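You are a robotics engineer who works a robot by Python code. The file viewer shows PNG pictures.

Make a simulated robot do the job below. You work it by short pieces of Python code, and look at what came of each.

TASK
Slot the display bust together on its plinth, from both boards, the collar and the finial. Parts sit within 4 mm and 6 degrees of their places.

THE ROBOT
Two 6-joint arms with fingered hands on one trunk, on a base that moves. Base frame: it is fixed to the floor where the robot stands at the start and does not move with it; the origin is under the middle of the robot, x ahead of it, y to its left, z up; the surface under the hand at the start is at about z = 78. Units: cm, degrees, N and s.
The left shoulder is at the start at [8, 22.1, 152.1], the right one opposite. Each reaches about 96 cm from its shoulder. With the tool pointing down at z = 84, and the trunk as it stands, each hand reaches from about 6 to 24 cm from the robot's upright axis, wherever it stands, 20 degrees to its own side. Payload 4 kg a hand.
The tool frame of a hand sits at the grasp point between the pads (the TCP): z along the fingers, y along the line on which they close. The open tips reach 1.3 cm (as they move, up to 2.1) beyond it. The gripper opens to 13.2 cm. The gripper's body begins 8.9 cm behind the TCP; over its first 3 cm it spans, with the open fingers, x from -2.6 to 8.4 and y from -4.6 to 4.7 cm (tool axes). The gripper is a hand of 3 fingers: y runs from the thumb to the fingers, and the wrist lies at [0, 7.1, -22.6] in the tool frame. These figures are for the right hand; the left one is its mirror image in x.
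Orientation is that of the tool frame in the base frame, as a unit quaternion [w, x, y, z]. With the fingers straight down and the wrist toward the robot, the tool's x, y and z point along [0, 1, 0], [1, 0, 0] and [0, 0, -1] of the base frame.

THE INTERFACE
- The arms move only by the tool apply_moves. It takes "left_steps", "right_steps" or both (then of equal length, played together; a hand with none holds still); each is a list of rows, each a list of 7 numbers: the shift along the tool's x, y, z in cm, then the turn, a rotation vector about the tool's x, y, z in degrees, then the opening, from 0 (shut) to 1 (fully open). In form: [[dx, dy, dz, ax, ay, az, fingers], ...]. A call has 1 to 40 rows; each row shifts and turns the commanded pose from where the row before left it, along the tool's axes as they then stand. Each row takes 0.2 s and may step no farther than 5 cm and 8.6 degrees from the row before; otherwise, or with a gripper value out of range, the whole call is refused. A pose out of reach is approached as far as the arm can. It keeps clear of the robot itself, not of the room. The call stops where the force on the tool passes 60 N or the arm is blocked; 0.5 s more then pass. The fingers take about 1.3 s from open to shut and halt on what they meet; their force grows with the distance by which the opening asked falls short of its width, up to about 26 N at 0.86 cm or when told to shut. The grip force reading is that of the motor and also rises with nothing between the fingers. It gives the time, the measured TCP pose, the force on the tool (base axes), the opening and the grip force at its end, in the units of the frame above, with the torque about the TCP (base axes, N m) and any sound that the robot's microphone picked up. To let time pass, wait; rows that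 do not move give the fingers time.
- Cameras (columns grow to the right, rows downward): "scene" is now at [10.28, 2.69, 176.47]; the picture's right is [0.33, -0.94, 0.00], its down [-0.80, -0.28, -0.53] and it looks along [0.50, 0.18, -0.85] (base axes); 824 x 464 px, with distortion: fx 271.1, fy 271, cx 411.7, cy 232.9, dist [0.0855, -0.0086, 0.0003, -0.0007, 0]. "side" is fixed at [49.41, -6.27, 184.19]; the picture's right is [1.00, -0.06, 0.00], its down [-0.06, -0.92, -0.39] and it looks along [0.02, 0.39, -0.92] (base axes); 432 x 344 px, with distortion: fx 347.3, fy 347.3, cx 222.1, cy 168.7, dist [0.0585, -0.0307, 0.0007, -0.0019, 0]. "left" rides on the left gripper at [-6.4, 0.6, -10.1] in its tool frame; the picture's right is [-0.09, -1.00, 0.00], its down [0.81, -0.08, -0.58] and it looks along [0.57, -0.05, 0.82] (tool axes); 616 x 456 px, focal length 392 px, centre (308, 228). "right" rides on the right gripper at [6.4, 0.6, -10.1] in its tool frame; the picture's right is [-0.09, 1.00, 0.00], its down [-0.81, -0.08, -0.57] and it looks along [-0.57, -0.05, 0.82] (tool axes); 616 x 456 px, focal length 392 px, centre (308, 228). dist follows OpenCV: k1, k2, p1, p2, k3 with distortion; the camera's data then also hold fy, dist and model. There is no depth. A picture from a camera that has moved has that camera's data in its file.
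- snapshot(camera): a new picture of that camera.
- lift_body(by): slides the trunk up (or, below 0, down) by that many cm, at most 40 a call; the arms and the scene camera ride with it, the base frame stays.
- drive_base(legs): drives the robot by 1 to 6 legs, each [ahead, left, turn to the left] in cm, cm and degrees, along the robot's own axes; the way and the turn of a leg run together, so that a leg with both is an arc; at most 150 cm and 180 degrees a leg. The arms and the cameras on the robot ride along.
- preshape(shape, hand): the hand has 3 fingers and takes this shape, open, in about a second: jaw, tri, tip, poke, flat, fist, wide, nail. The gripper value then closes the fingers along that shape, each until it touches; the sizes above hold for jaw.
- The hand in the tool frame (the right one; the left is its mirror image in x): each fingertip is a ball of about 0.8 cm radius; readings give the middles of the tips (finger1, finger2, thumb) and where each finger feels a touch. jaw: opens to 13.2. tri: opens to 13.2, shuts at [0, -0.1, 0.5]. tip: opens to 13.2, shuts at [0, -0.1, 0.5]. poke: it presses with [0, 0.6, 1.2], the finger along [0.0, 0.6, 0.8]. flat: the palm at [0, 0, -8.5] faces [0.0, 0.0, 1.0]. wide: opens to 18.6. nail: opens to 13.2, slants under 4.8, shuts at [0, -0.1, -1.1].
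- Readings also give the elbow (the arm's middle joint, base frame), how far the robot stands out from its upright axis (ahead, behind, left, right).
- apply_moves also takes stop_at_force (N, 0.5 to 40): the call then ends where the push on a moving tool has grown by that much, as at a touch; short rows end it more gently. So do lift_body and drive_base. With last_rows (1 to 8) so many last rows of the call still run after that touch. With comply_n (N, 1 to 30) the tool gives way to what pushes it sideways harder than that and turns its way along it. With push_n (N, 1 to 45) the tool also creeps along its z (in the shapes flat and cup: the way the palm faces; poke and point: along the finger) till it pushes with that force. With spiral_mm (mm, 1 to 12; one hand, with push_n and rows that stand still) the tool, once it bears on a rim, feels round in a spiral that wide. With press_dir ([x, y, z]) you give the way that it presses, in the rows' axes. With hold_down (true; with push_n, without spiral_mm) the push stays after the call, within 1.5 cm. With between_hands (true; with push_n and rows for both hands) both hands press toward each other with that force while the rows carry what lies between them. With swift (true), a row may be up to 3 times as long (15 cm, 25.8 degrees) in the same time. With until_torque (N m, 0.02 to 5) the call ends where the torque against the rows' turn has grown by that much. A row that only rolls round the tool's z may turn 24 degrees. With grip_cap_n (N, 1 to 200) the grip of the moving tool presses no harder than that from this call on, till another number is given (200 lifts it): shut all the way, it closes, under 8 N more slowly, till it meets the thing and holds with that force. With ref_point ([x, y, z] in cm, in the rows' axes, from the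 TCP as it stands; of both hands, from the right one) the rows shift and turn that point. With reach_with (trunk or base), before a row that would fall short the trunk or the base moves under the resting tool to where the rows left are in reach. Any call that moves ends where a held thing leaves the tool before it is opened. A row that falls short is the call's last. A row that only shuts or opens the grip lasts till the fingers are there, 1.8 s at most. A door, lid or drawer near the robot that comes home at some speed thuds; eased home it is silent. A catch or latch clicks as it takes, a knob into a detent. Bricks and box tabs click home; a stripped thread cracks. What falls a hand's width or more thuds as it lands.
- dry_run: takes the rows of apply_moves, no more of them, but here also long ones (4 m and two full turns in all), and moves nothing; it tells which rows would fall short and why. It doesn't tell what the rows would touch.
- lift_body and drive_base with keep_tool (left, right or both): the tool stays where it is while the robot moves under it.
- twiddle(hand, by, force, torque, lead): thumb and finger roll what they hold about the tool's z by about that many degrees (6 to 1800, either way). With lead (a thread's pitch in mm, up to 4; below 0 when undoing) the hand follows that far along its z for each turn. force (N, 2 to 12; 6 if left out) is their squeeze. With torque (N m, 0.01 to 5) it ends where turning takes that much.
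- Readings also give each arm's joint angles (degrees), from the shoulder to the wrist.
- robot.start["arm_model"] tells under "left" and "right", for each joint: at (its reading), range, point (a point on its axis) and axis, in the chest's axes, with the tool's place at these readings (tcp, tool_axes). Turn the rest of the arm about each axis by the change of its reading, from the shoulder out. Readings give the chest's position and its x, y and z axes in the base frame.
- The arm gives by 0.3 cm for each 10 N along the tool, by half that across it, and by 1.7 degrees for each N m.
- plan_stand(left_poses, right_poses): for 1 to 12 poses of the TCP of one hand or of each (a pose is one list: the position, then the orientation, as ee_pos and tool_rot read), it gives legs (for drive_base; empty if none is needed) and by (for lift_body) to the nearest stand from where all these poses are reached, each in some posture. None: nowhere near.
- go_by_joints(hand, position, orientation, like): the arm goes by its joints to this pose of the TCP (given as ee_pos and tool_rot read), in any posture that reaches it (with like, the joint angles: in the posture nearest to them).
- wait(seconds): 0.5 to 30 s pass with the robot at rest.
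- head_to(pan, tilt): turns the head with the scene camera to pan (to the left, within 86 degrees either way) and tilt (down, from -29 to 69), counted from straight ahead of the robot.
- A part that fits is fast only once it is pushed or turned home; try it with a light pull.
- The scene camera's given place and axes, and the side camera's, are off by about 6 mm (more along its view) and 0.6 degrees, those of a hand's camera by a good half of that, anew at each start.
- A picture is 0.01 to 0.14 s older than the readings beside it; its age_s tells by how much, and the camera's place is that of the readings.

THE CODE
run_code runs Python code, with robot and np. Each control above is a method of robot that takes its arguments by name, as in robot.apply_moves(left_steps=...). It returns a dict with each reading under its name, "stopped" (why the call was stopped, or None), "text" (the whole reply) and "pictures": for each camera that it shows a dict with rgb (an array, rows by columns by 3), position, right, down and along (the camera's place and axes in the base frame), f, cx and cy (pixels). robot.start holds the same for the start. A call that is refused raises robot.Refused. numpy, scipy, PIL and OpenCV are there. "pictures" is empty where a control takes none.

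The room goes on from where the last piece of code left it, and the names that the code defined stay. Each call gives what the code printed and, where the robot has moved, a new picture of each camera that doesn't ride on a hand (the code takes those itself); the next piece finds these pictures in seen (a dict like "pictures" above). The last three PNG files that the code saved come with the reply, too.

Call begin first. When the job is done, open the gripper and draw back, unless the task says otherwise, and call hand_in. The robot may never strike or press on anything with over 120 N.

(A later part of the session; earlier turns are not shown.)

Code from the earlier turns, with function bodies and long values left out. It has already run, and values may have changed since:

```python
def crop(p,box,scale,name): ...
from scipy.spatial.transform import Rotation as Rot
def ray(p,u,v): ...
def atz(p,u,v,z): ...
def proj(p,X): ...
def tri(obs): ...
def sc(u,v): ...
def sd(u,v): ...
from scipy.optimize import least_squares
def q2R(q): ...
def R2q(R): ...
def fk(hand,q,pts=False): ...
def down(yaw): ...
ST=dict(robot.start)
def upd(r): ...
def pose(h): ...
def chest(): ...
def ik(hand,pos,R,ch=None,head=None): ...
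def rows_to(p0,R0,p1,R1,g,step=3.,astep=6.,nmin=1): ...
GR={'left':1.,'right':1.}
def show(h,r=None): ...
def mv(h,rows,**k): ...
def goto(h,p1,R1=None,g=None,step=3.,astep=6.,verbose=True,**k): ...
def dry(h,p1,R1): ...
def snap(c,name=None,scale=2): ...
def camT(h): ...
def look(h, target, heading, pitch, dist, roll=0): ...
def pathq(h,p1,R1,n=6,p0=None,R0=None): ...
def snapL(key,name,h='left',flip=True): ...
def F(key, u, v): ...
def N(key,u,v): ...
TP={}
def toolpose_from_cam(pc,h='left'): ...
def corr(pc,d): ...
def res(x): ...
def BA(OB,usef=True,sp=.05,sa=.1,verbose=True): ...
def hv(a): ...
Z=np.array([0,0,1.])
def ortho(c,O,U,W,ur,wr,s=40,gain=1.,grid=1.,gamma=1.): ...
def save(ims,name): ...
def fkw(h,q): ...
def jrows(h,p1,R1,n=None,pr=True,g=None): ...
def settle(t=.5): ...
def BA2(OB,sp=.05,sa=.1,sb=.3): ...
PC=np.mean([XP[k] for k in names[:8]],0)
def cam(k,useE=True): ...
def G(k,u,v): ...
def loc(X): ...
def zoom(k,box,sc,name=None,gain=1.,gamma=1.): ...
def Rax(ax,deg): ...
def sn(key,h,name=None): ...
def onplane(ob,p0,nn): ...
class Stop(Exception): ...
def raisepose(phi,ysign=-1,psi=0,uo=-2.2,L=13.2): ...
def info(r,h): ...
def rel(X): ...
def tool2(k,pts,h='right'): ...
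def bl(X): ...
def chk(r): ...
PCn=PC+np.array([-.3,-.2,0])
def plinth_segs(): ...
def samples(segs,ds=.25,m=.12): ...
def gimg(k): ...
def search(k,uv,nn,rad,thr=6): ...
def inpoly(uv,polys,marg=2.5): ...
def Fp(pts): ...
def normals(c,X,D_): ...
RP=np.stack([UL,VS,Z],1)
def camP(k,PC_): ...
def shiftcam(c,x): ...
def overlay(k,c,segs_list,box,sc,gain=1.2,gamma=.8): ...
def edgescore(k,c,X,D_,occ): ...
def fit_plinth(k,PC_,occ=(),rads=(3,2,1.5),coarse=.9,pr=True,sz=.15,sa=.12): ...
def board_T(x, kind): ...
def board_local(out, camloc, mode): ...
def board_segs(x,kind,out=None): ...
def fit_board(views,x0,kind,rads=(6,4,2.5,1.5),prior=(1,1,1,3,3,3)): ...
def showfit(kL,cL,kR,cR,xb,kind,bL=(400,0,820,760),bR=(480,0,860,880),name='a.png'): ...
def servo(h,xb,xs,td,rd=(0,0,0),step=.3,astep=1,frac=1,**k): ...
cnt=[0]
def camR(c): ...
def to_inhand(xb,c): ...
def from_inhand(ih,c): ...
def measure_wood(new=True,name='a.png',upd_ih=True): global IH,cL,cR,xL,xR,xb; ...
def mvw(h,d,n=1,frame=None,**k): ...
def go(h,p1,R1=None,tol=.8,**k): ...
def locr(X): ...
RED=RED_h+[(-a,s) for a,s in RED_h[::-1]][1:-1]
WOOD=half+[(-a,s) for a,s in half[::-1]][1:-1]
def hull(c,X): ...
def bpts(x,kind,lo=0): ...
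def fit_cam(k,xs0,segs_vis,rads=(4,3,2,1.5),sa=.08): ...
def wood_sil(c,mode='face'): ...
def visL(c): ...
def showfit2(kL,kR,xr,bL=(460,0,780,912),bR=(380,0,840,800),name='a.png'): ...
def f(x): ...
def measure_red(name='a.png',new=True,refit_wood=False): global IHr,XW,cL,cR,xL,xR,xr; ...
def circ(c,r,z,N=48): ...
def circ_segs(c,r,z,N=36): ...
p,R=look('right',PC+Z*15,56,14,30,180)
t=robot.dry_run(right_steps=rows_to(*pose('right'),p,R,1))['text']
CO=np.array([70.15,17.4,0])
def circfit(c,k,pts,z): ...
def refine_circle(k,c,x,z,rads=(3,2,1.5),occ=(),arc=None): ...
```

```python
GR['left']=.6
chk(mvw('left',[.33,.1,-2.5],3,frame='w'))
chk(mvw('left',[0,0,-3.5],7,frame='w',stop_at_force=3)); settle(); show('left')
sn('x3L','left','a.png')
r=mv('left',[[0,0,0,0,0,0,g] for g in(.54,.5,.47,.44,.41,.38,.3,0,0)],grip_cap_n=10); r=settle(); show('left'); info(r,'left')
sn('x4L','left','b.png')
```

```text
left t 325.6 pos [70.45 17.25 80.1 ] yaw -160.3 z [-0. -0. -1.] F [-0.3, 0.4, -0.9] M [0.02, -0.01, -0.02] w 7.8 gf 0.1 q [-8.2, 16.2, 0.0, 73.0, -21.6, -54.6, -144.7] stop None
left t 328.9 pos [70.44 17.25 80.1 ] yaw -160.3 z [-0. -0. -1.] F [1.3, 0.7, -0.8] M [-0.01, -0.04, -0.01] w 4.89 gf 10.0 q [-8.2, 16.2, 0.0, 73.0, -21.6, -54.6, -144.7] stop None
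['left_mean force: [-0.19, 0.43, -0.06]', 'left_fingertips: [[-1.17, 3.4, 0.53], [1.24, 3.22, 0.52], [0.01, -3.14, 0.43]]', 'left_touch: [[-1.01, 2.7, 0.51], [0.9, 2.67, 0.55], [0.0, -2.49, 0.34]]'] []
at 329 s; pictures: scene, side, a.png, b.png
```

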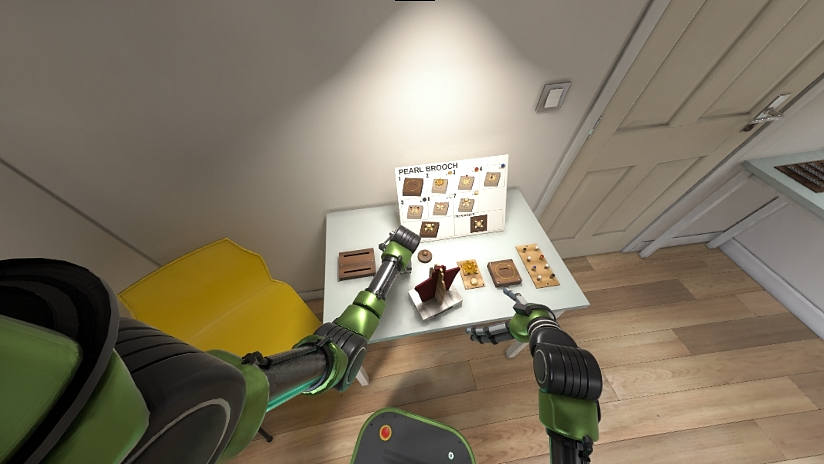

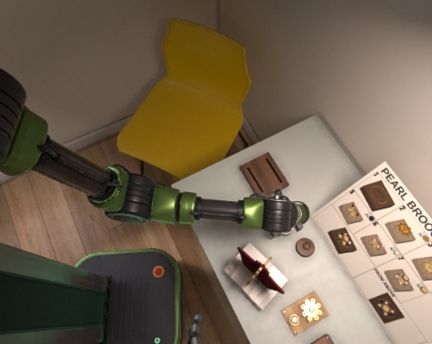

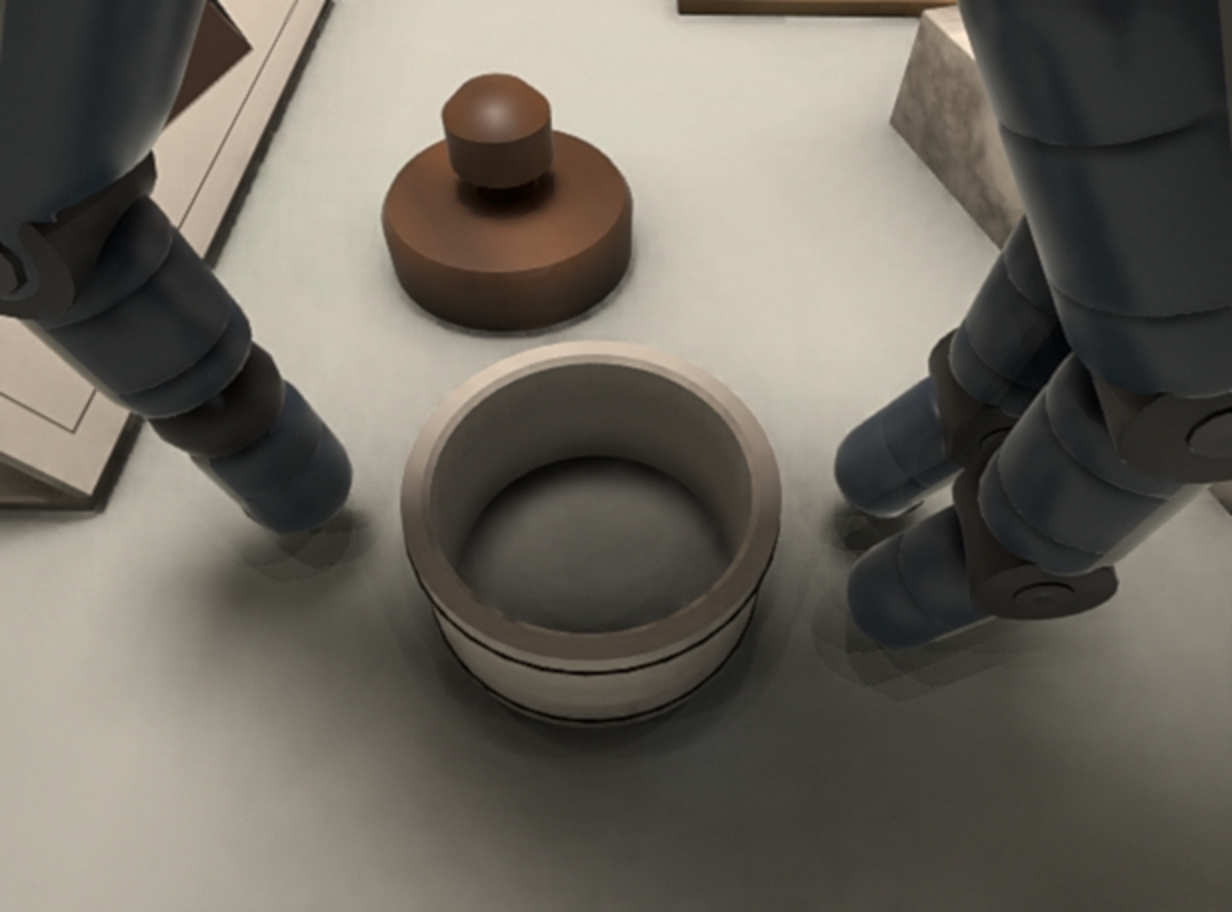

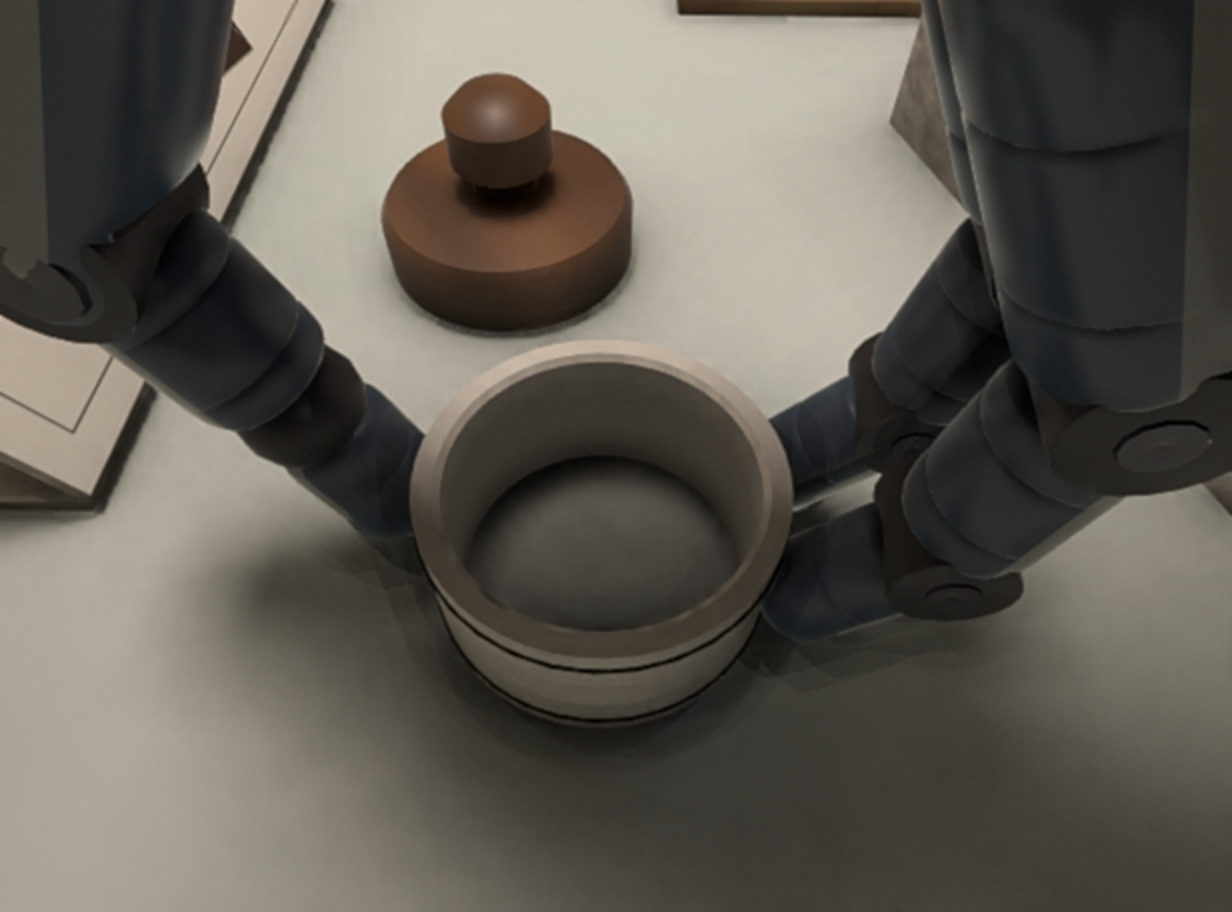

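```python
c=cam('x4L'); xi=refine_circle('x4L',c,circfit(c,'x4L',[(439,495),(764,495),(600,363),(602,630)],80.6),80.6); p,R=pose('left'); print('in hand',R.T@(np.r_[xi[:2],80.6]-p),xi[2])
chk(mvw('left',[0,0,2],5,frame='w')); sn('x5L','left')
go('left',[69,17,103.5],down(210),step=1,astep=2)
go('left',PCn*[1,1,0]+Z*102.8,down(221.3),step=.8,astep=2); r=settle(); info(r,'left')
sn('y1L','left','a.png'); sn('y1R','right','b.png')
```

```text
in hand [ 0.02  0.38 -0.5 ] 2.4102278887990294
left t 335.6 pos [ 68.96  16.98 103.38] yaw -149.7 z [ 0. -0. -1.] F [0.4, 0.2, -0.6] M [0.0, 0.0, 0.04] w 4.89 gf 10.1 q [-10.2, 22.2, 0.0, 104.0, -24.8, -93.1, -148.1] stop None
left t 340.5 pos [ 59.65   3.45 102.72] yaw -138.6 z [-0.01  0.01 -1.  ] F [-0.3, -0.3, -0.5] M [0.0, 0.0, 0.02] w 4.78 gf 10.1 q [-31.0, 18.2, 0.0, 108.9, -40.4, -108.3, -127.1] stop None
['left_mean force: [-0.19, -0.44, -0.15]', 'left_fingertips: [[-1.19, 3.32, 0.45], [1.23, 3.08, 0.52], [0.01, -3.14, 0.43]]', 'left_touch: [[-0.97, 2.85, 0.51], [0.9, 2.59, 0.49], [0.07, -2.62, 0.43]]'] []
at 341 s; pictures: scene, side, a.png, b.png
```

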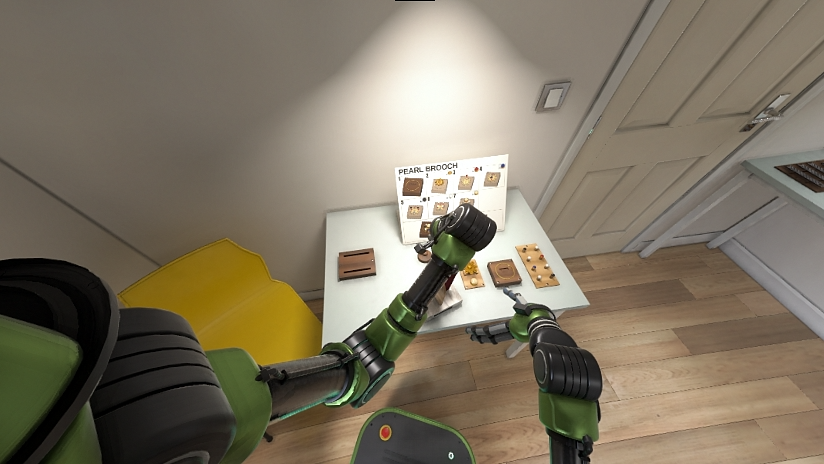

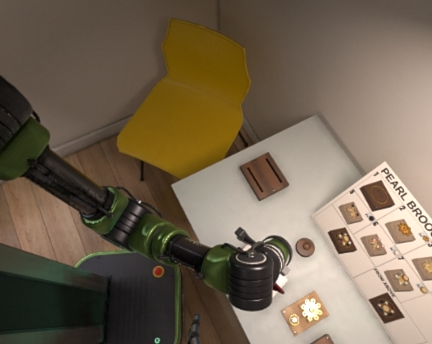

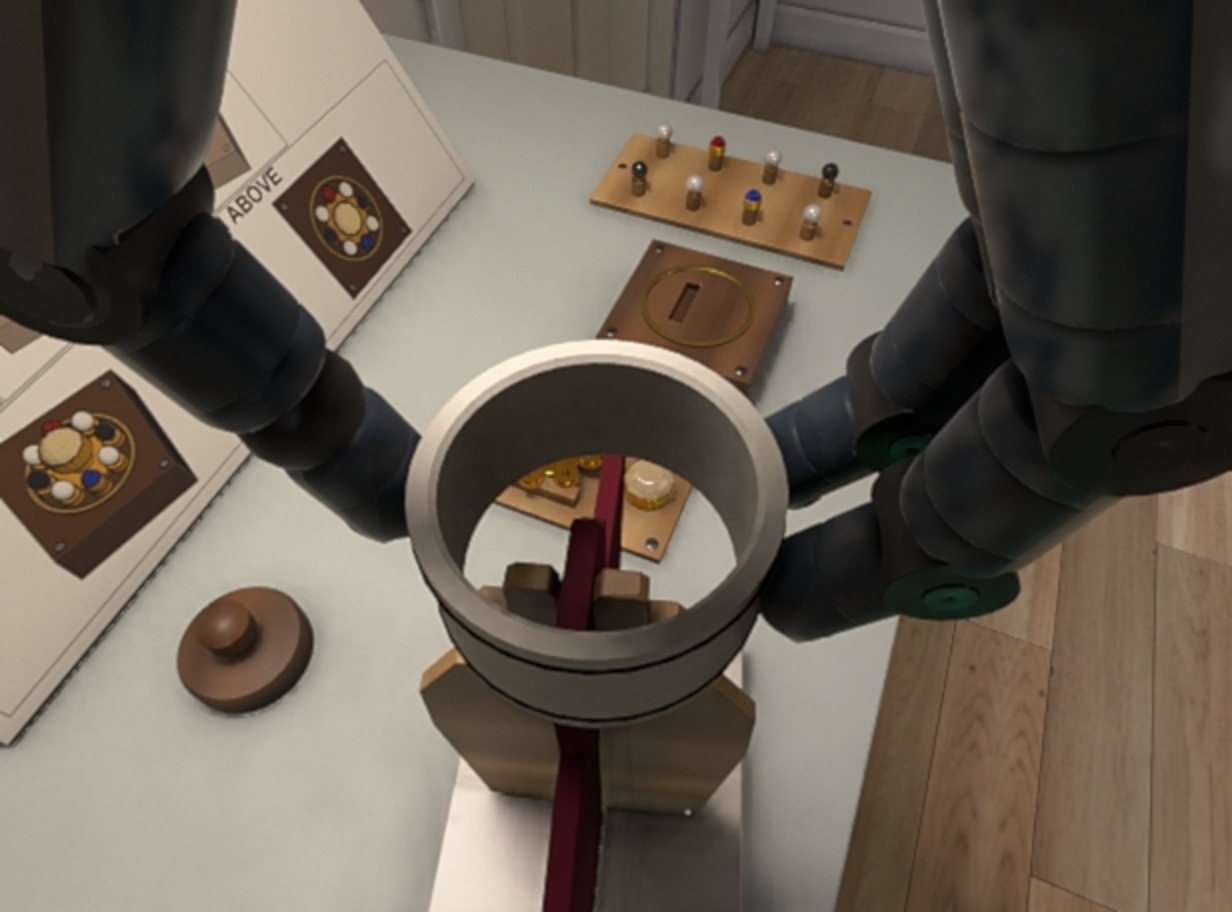

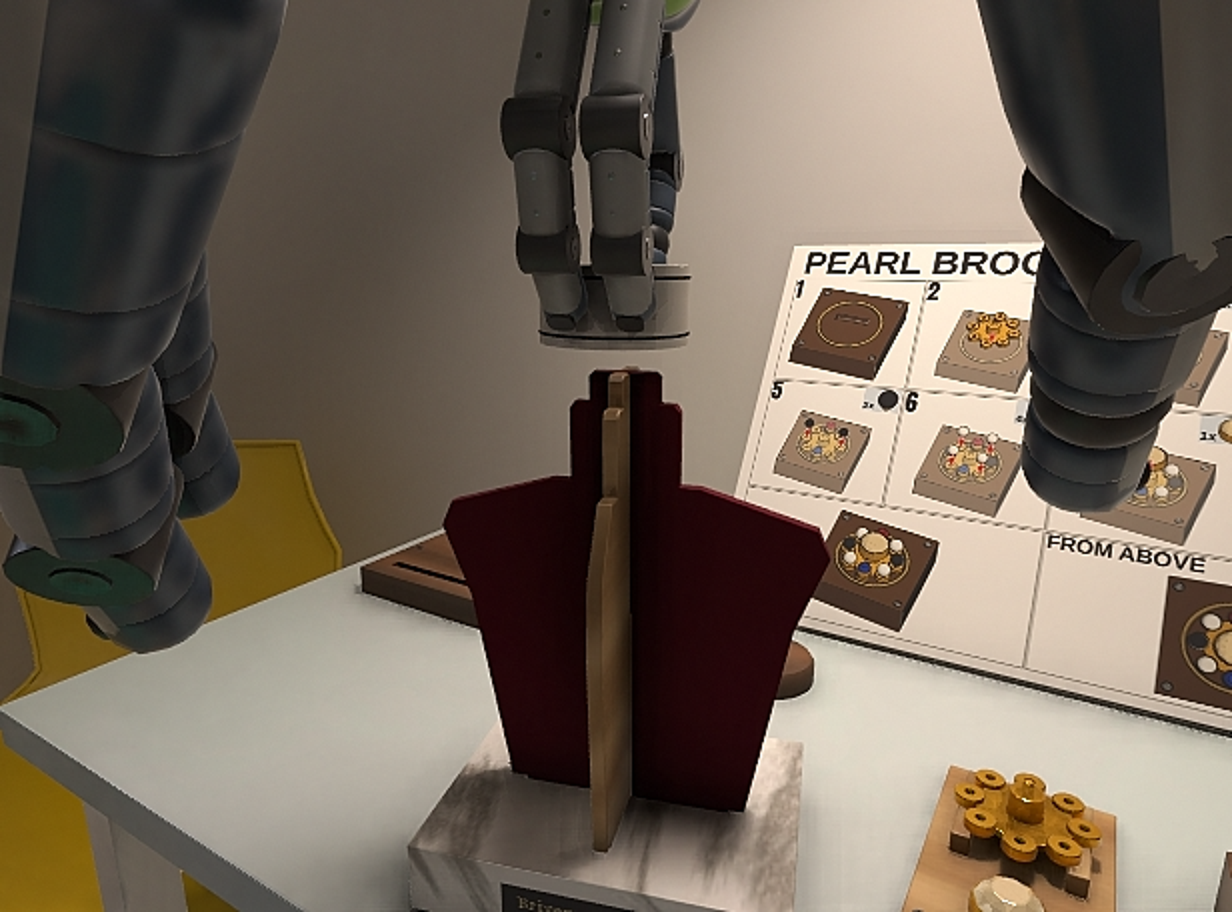

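```python
XW=np.array([0,0,-1.72,0,0,0.]); XR=XW.copy()
def sil(c,x,kind,mode='face',flt=lambda a,b:min(a[2],b[2])>1.7):
    R,t=board_T(x,kind); return [(R@a+t,R@b+t) for a,b in board_local(WOOD if kind=='wood' else RED,R.T@(c['position']-t),mode) if flt(a,b)]
def coarse(k,xs,vis,rng=.6,st=.1,zs=(0,)):
    c0=camP(k,PCn); c=shiftcam(c0,xs); vv=[]
    for segs,occ in vis(c):
        X,D_=samples(segs); m=~inpoly(proj(c,X),occ); vv.append((X[m],D_[m]))
    best=None
    for du in np.arange(-rng,rng+.01,st):
      for dv in np.arange(-rng,rng+.01,st):
       for dz in zs:
        x=xs+np.array([du,dv,dz,0,0,0]); c=shiftcam(c0,x); s=sum(edgescore(k,c,X,D_,None).sum() for X,D_ in vv)
        if best is None or s>best[0]: best=(s,x)
    return best[1]
def visR(c): return [(sil(c,XR,'red',flt=lambda a,b:min(a[2],b[2])>1.7 and min(abs(a[0]),abs(b[0]))>1.0),[]),(plinth_segs()[12:],[hull(c,bpts(XR,'red')),hull(c,bpts(XW,'wood'))])]
xR=coarse('y1R',np.array([0,0,-.1,0,0,0.]),visR); cR,xR=fit_cam('y1R',xR,visR,rads=(3,2,1.5),sa=.1)
RINGOCC=[Fp([(405,495),(450,385),(600,338),(750,400),(790,510),(735,560),(733,515),(680,470),(600,455),(520,478),(470,525),(462,580)]),Fp([(410,520),(465,570),(520,615),(600,630),(680,615),(737,560),(790,520),(760,640),(690,705),(600,728),(500,700),(440,620)])]
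def visL(c):
    ro=hull(c,bpts(XR,'red'))
    return [(sil(c,XW,'wood',flt=lambda a,b:min(a[2],b[2])>1.7 and min(abs(a[0]),abs(b[0]))>.5),RINGOCC+[ro]),(sil(c,XR,'red','edge',flt=lambda a,b:min(a[2],b[2])>15 and min(a[0],b[0])<1.3),RINGOCC)]
xL=coarse('y1L',np.array([0,0,-.1,0,0,0.]),visL); cL,xL=fit_cam('y1L',xL,visL,rads=(3,2,1.5),sa=.1)
def ringpts(x,r,h,N=72):
    R=Rot.from_rotvec(np.radians([x[3],x[4],0])).as_matrix(); X,D_=circ([0,0],r,h,N); return X@R.T+x[:3],D_@R.T
def ring_segs(x,rs):
    out=[]
    for r,h in rs:
        X,_=ringpts(x,r,h,48); out+=[(X[i],X[(i+1)%48]) for i in range(48)]
    return out
p,R=pose('left'); x0=np.r_[RP.T@(p+R@[0,.3,1.95]-PCn)+xL[:3],0,0]; print(x0)
def showring(kL,kR,x,rs,name='a.png'):
    L=[(board_segs(XW,'wood'),(0,255,255)),(board_segs(XR,'red'),(255,255,0)),(ring_segs(x,rs),(0,255,0))]
    a=overlay(kL,cL,L,(390,320,810,800),2,1.3,.7);b=overlay(kR,cR,L,(500,240,740,540),3.2,1.3,.7)
    H=max(len(a),len(b)); save([np.pad(i,((0,H-len(i)),(0,0),(0,0))) for i in(a,b)],name)
showring('y1L','y1R',x0,[(2.36,0),(2.36,2.45),(2.82,0),(2.82,2.45)])
```

```text
y1R cam shift [-0.18 -0.31 -0.12  0.47 -0.03  0.2 ] n [181, 115] med 0.34
y1L cam shift [-0.31  0.06 -0.07 -0.01 -0.28 -0.24] n [117, 38] med 0.21
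[-0.16 -0.33 19.6   0.    0.  ]
at 341 s; pictures: a.png
```

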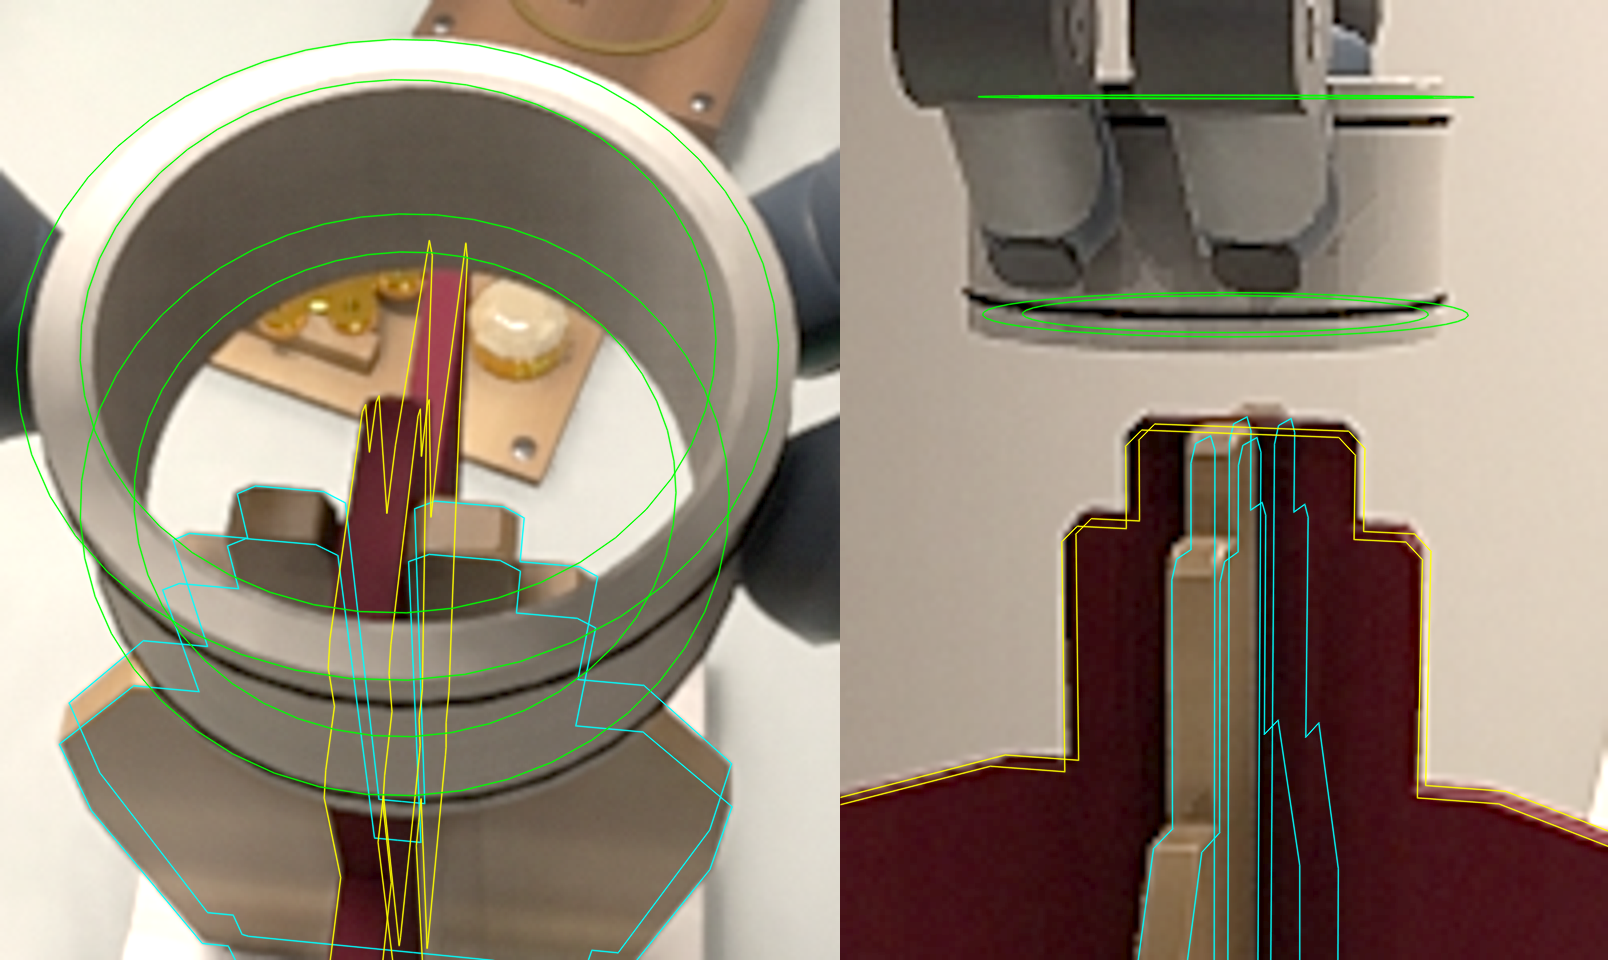

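```python
def Lz(u,v): return Fp([(390+u/2,320+v/2)])[0]
def Rz_(u,v): return Fp([(500+(u-840)/3.2,240+v/3.2)])[0]
from scipy.spatial import cKDTree
def curve_d(c,X,pts):
    uv=proj(c,X); a=uv; b=np.roll(uv,-1,0); out=[]
    for p_ in pts:
        d=b-a; t=np.clip(((p_-a)*d).sum(1)/((d*d).sum(1)+1e-12),0,1); e=p_-(a+t[:,None]*d); i=np.argmin((e*e).sum(1)); out.append((d[i,0]*e[i,1]-d[i,1]*e[i,0])/np.linalg.norm(d[i]))
    return np.array(out)
def cyl_sil(c,x,r,h0,h1):
    R=Rot.from_rotvec(np.radians([x[3],x[4],0])).as_matrix(); cl=R.T@(c['position']-x[:3]); d=np.hypot(cl[0],cl[1]); a0=np.arctan2(cl[1],cl[0]); da=np.arccos(r/d)
    return [(R@[r*np.cos(a),r*np.sin(a),h0]+x[:3],R@[r*np.cos(a),r*np.sin(a),h1]+x[:3]) for a in(a0-da,a0+da)]
def fit_cyl(x0,dims0,items,rads=(5,3,2,1.5),dsig=.001,tsig=3):
    # items: (key,cam,fn(x,dims)->(X,D),occ)
    x=np.r_[x0,dims0]
    for rad in rads:
        data=[]
        for k,c,fn,occ in items:
            X,D_=fn(x[:5],x[5:],c); uv,nn=normals(c,X,D_); tg,ok=search(k,uv,nn,rad,thr=4); ok&=~inpoly(uv,occ,1); data.append((c,fn,tg,nn,ok))
        f=lambda x: np.concatenate([(((proj(c,fn(x[:5],x[5:],c)[0])-tg)*nn).sum(1)/.6)[ok] for c,fn,tg,nn,ok in data]+[x[3:5]/tsig,(x[5:]-dims0)/dsig,(x[:3]-x0[:3])/1])
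        x=least_squares(f,x,loss='cauchy' if rad<4 else 'soft_l1').x
    print('cyl',x,[(int(ok.sum()),float(np.median(np.abs(((proj(c,fn(x[:5],x[5:],c)[0])-tg)*nn).sum(1)[ok])).round(2)) if ok.any() else None) for c,fn,tg,nn,ok in data])
    return x[:5],x[5:]
def arc(x,r,h,c,a0,a1,N=30):
    # angles measured from the direction toward the camera
    R=Rot.from_rotvec(np.radians([x[3],x[4],0])).as_matrix(); b=np.arctan2(c['position'][1],c['position'][0]); t=b+np.radians(np.linspace(a0,a1,N))
    return np.stack([r*np.cos(t),r*np.sin(t),h+0*t],1)@R.T+x[:3],np.stack([-np.sin(t),np.cos(t),0*t],1)@R.T
def sides(x,r,h0,h1,c,N=10):
    s=cyl_sil(c,x,r,h0,h1); X=np.concatenate([np.linspace(a,b,N) for a,b in s]); D_=np.concatenate([np.tile((b-a)/np.linalg.norm(b-a),(N,1)) for a,b in s]); return X,D_
def fingers_in(kR,c,xs):
    p,R=TP[kR]['left']; return [hull(cam(kR),p+np.array([[x,y,z] for x in(-2.05,2.05) for y,z in((3,1.2),(4,1.2),(6,-3),(6,-9),(3,-9))])@R.T)]
def collar_items(kL,kR):
    return [(kL,cL,lambda x,d,c:arc(x,d[0],d[2],c,60,300,50),[]),(kL,cL,lambda x,d,c:arc(x,d[0],0,c,120,240),[]),
            (kR,cR,lambda x,d,c:sides(x,d[1],.05,.9,c),[]),(kR,cR,lambda x,d,c:arc(x,d[1],0,c,-60,60),[])]
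xc,dc=fit_cyl(np.array([-.3,-.45,19.4,0,0]),np.array([2.31,2.78,2.85]),collar_items('y1L','y1R'),dsig=.1)
showring('y1L','y1R',xc,[(dc[0],0),(dc[0],dc[2]),(dc[1],0),(dc[1],dc[2])])
```

```text
cyl [-0.4  -0.49 19.75 -0.46  0.79  2.32  2.71  2.52] [(50, 0.03), (30, 0.11), (19, 0.11), (30, 0.09)]
at 341 s; pictures: a.png
```

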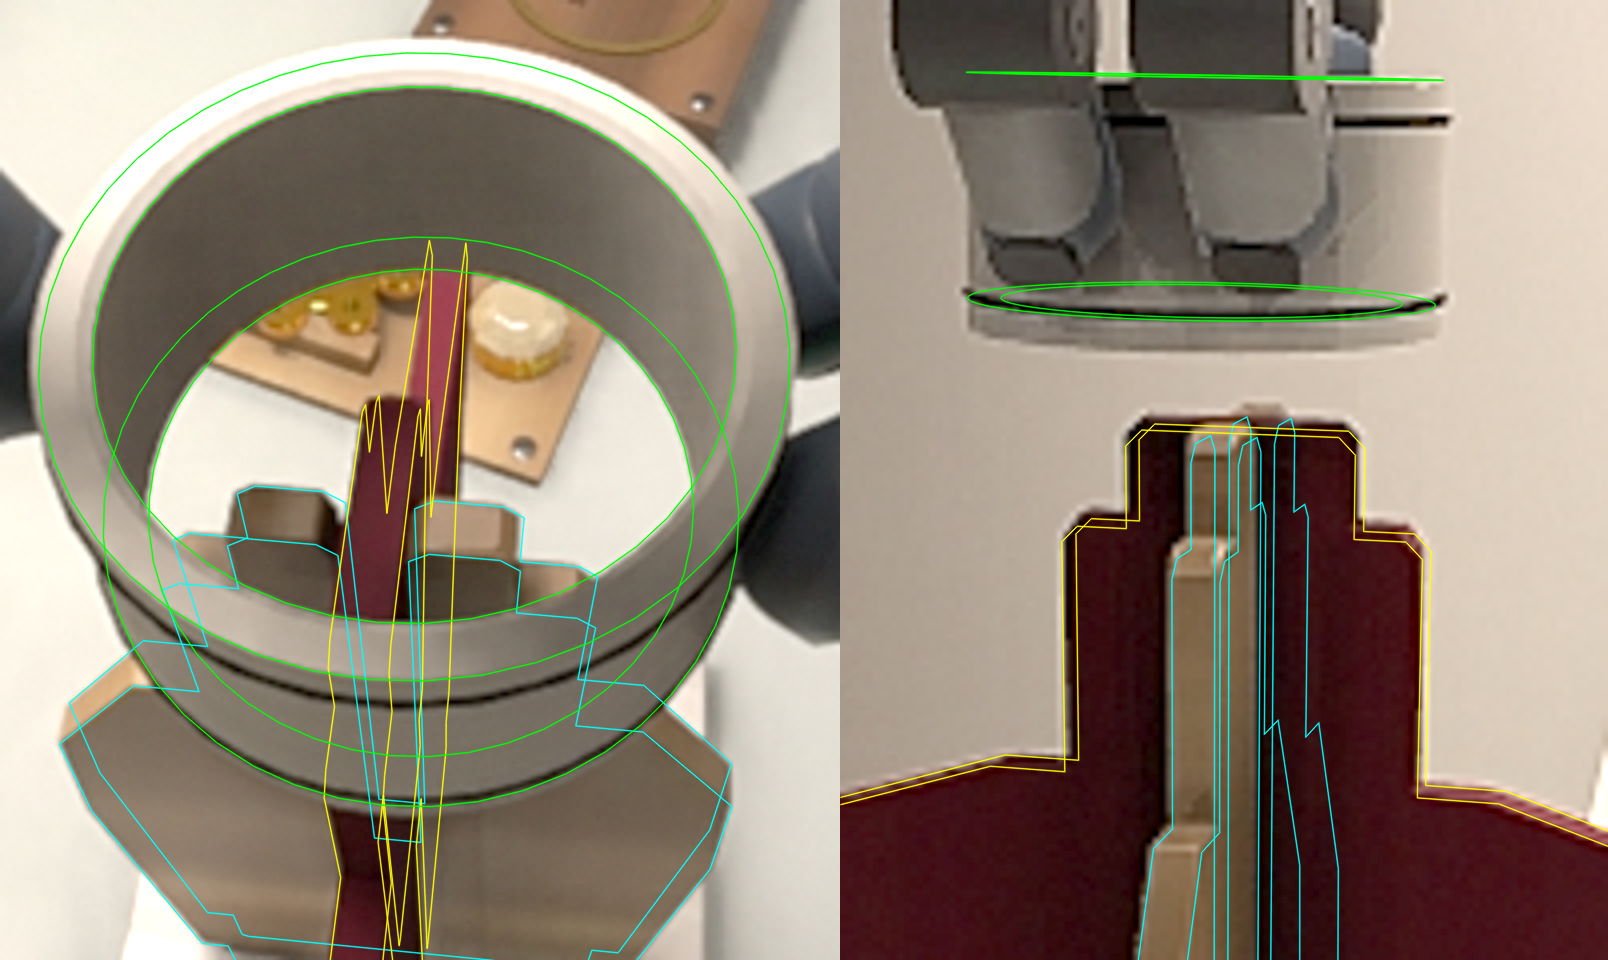

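```python
IHc=(camR(cL).T@(xc[:3]-cL['position']),xc[3:5].copy())
chk(mvw('left',[.37,.49,0],4)); chk(mvw('left',[0,0,-2.05],8,stop_at_force=2.5)); settle(); show('left')
def measure_ring(items_fn,rs_fn,name='a.png',new=True,dims=None,occL=None,occR=None):
    global cL,cR,xL,xR,xc
    if new: cnt[0]+=1
    kL,kR='y%dL'%cnt[0],'y%dR'%cnt[0]
    if new: sn(kL,'left'); sn(kR,'right')
    xL=coarse(kL,np.r_[xL[:3],0,0,0],visL,rng=.4,st=.08,zs=(-.1,0,.1)); cL,xL=fit_cam(kL,xL,visL,rads=(3,2,1.5),sa=.1)
    x0=np.r_[camR(cL)@IHc[0]+cL['position'],IHc[1]]; print('pred',x0)
    ro=hull(cR,np.concatenate([ringpts(x0,3,h)[0] for h in(-.5,3)]))
    cR,xR=fit_cam(kR,xR,lambda c:[(s,o+[ro]+fingers_in(kR,c,None)) for s,o in visR(c)],rads=(2,1.5),sa=.1)
    xc,d=fit_cyl(x0,dims,items_fn(kL,kR),rads=(4,3,2,1.5)); showring(kL,kR,xc,rs_fn(d),name)
def collar_items(kL,kR):
    return [(kL,cL,lambda x,d,c:arc(x,d[0],d[2],c,60,300,50),[]),(kL,cL,lambda x,d,c:arc(x,d[0],0,c,120,240),[]),
            (kR,cR,lambda x,d,c:sides(x,d[1],.2,.9,c),[])]
dc=np.array([2.32,2.75,2.52])
measure_ring(collar_items,lambda d:[(d[0],0),(d[0],d[2]),(d[1],-.3),(d[1],d[2])],dims=dc)
```

```text
left t 344.7 pos [ 60.2    3.53 100.58] yaw -138.6 z [-0.01  0.01 -1.  ] F [0.5, 0.3, 0.1] M [-0.02, -0.01, 0.0] w 4.86 gf 9.9 q [-30.6, 17.4, 0.0, 106.4, -39.5, -105.4, -125.1] stop None
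y14L cam shift [-0.37 -0.13  0.08 -0.02 -0.36 -0.24] n [123, 34] med 0.28
pred [-0.04 -0.02 17.77 -0.46  0.79]
y14R cam shift [-0.19 -0.31 -0.11  0.48 -0.01  0.25] n [168, 109] med 0.33
cyl [-0.01 -0.05 17.81  0.49 -0.52  2.32  2.75  2.52] [(50, 0.05), (30, 0.19), (20, 0.65)]
at 345 s; pictures: scene, side, a.png
```

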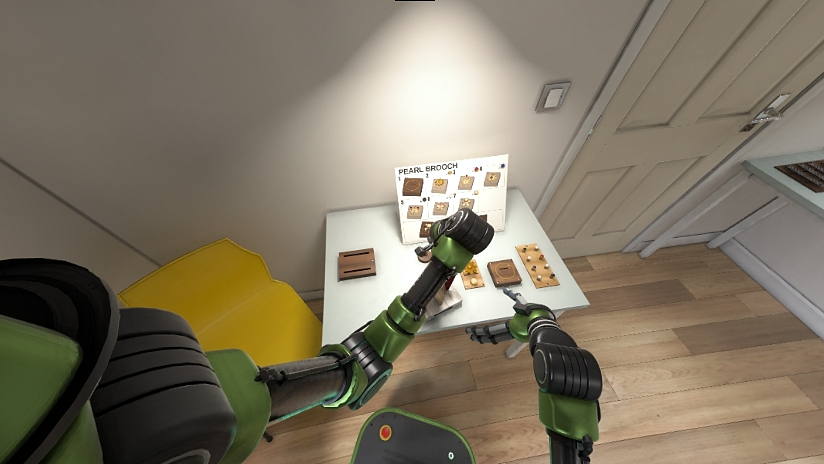

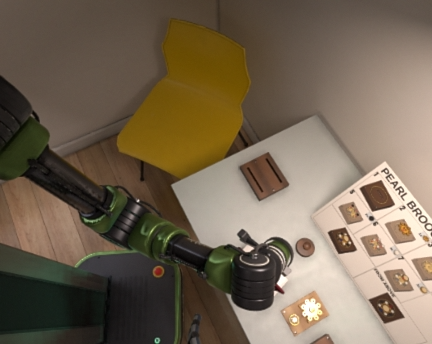

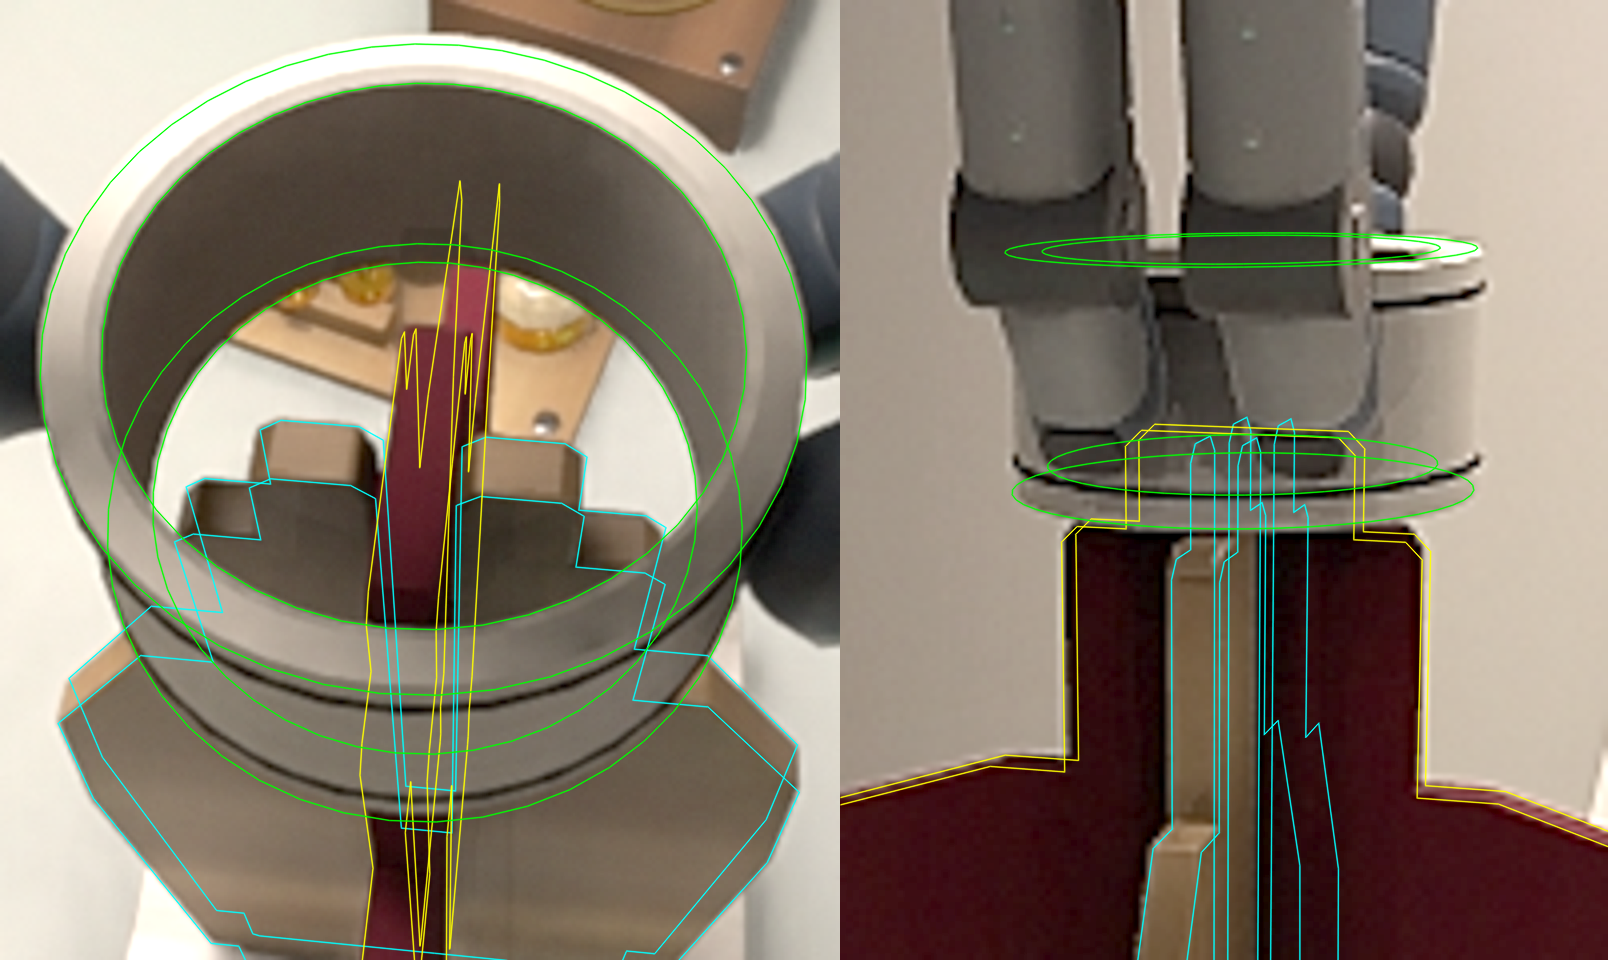

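```python
chk(mvw('left',[0,.08,-.1],2))
r=mvw('left',[0,0,-3.9],32,stop_at_force=3); show('left'); r=settle(); info(r,'left')
sn('z1L','left','a.png'); sn('z1R','right'); zoom('z1R',(480,280,780,560),3.5,'b.png',1.3,.7);
```

```text
left t 352.7 pos [60.25  3.65 96.98] yaw -138.6 z [-0.01  0.01 -1.  ] F [1.0, 0.2, 0.2] M [0.04, 0.02, 0.01] w 4.88 gf 9.5 q [-30.4, 15.2, 0.0, 103.1, -38.6, -101.1, -121.7] stop stopped in row 32 (left hand): the force on the tool changed by as much as was asked; the commanded pose now lies on the row's line, as far along as the tool got
['left_mean force: [-0.29, 0.15, 1.01]', 'left_fingertips: [[-1.18, 3.44, 0.44], [1.27, 3.22, 0.49], [0.01, -3.14, 0.43]]', 'left_touch: [[-1.05, 2.83, 0.45], [0.95, 2.59, 0.52], [0.02, -2.64, 0.42]]'] []
at 353 s; pictures: scene, side, a.png, b.png
```

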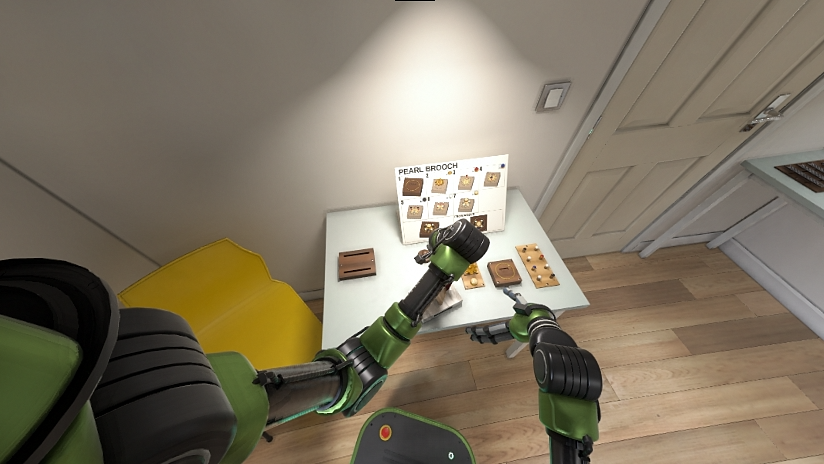

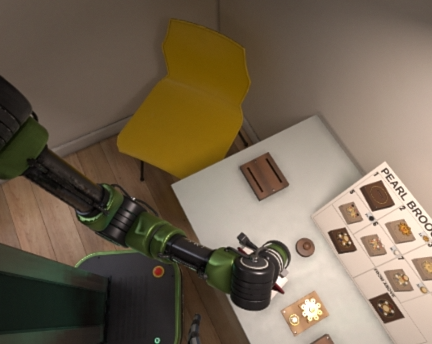

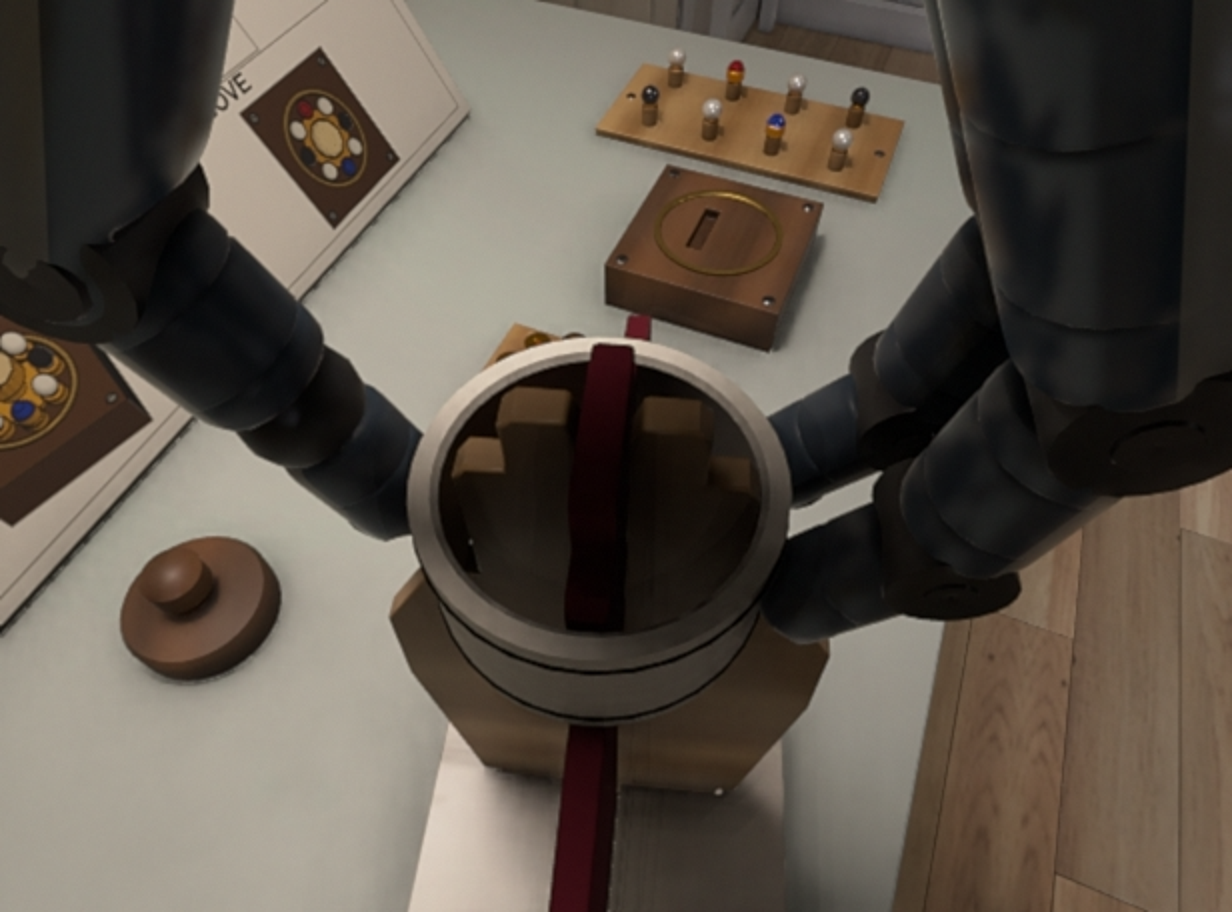

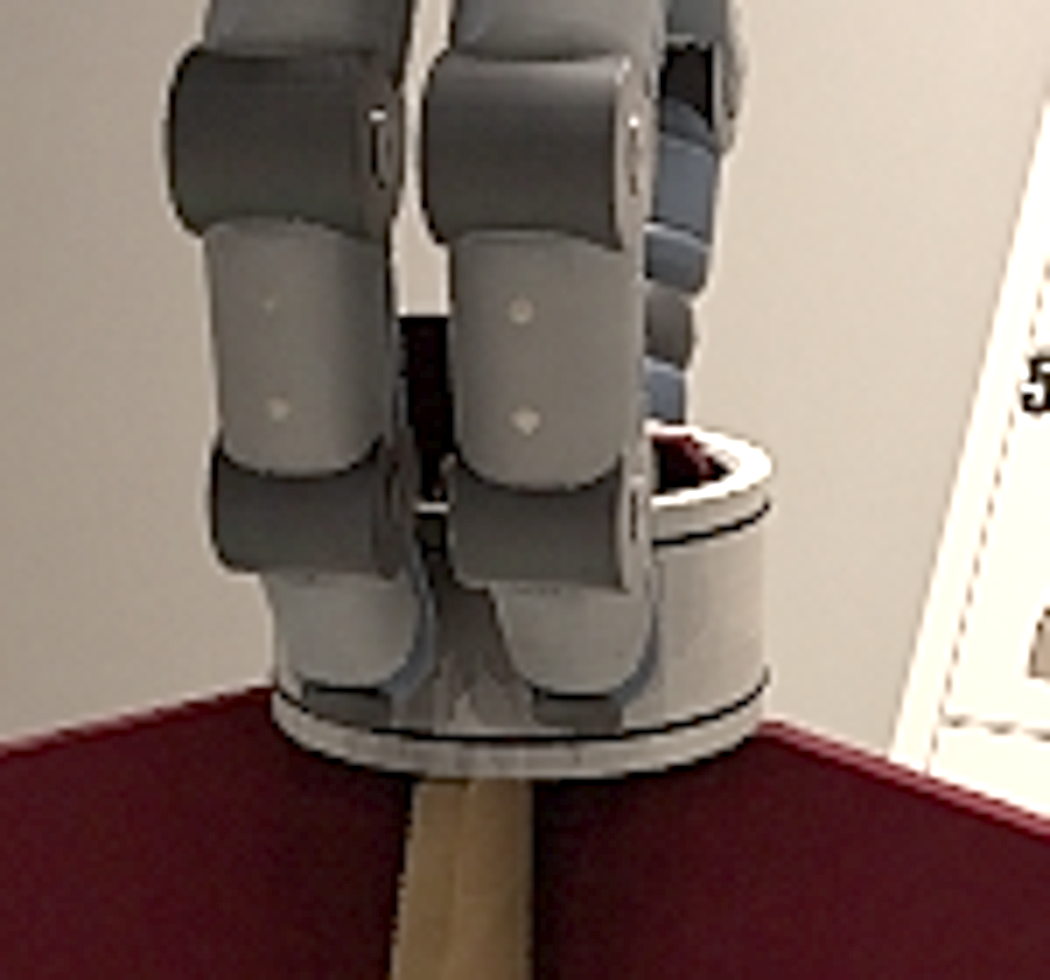

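```python
mv('left',[[0,0,0,0,0,0,g] for g in(.3,.4,.44,.48,.54,.6,.6)]); show('left')
chk(mvw('left',[0,0,8],8,stop_at_force=5)); settle(); sn('z2R','right'); zoom('z2R',(480,280,780,560),3.5,'b.png',1.3,.7)
FI=np.array([75.55,10.35,0])
go('left',FI+[-2,5,104],down(192))
pathq('left',FI+Z*88,down(192),2)
go('left',FI+Z*88,down(192),step=2,stop_at_force=6); settle(); sn('f1L','left','a.png')
```

```text
left t 355.9 pos [60.38  3.62 97.1 ] yaw -138.6 z [-0.01  0.01 -1.  ] F [0.4, 0.7, 0.3] M [-0.01, -0.01, 0.01] w 7.76 gf 0.0 q [-30.5, 15.2, 0.0, 102.9, -38.6, -101.0, -121.5] stop None
left t 361.9 pos [ 73.57  15.14 104.06] yaw -168.1 z [ 0.01  0.   -1.  ] F [0.0, -0.3, 0.2] M [-0.01, 0.02, 0.02] w 7.76 gf 0.0 q [-9.1, 27.5, 0.0, 96.8, -13.6, -86.1, -162.6] stop None
0.00 [  -9.   28.    0.   96.  -13.  -85. -163.]
0.50 [ -12.   26.    0.   85.  -15.  -74. -157.]
1.00 [ -14.   26.    0.   70.  -18.  -61. -150.]
left t 369.2 pos [75.38 10.3  88.07] yaw -168.1 z [-0.   -0.01 -1.  ] F [0.5, 0.1, 0.4] M [0.0, 0.01, 0.01] w 7.76 gf 0.1 q [-13.6, 25.7, 0.0, 72.0, -18.2, -61.9, -150.7] stop None
at 370 s; pictures: scene, side, b.png, a.png
```

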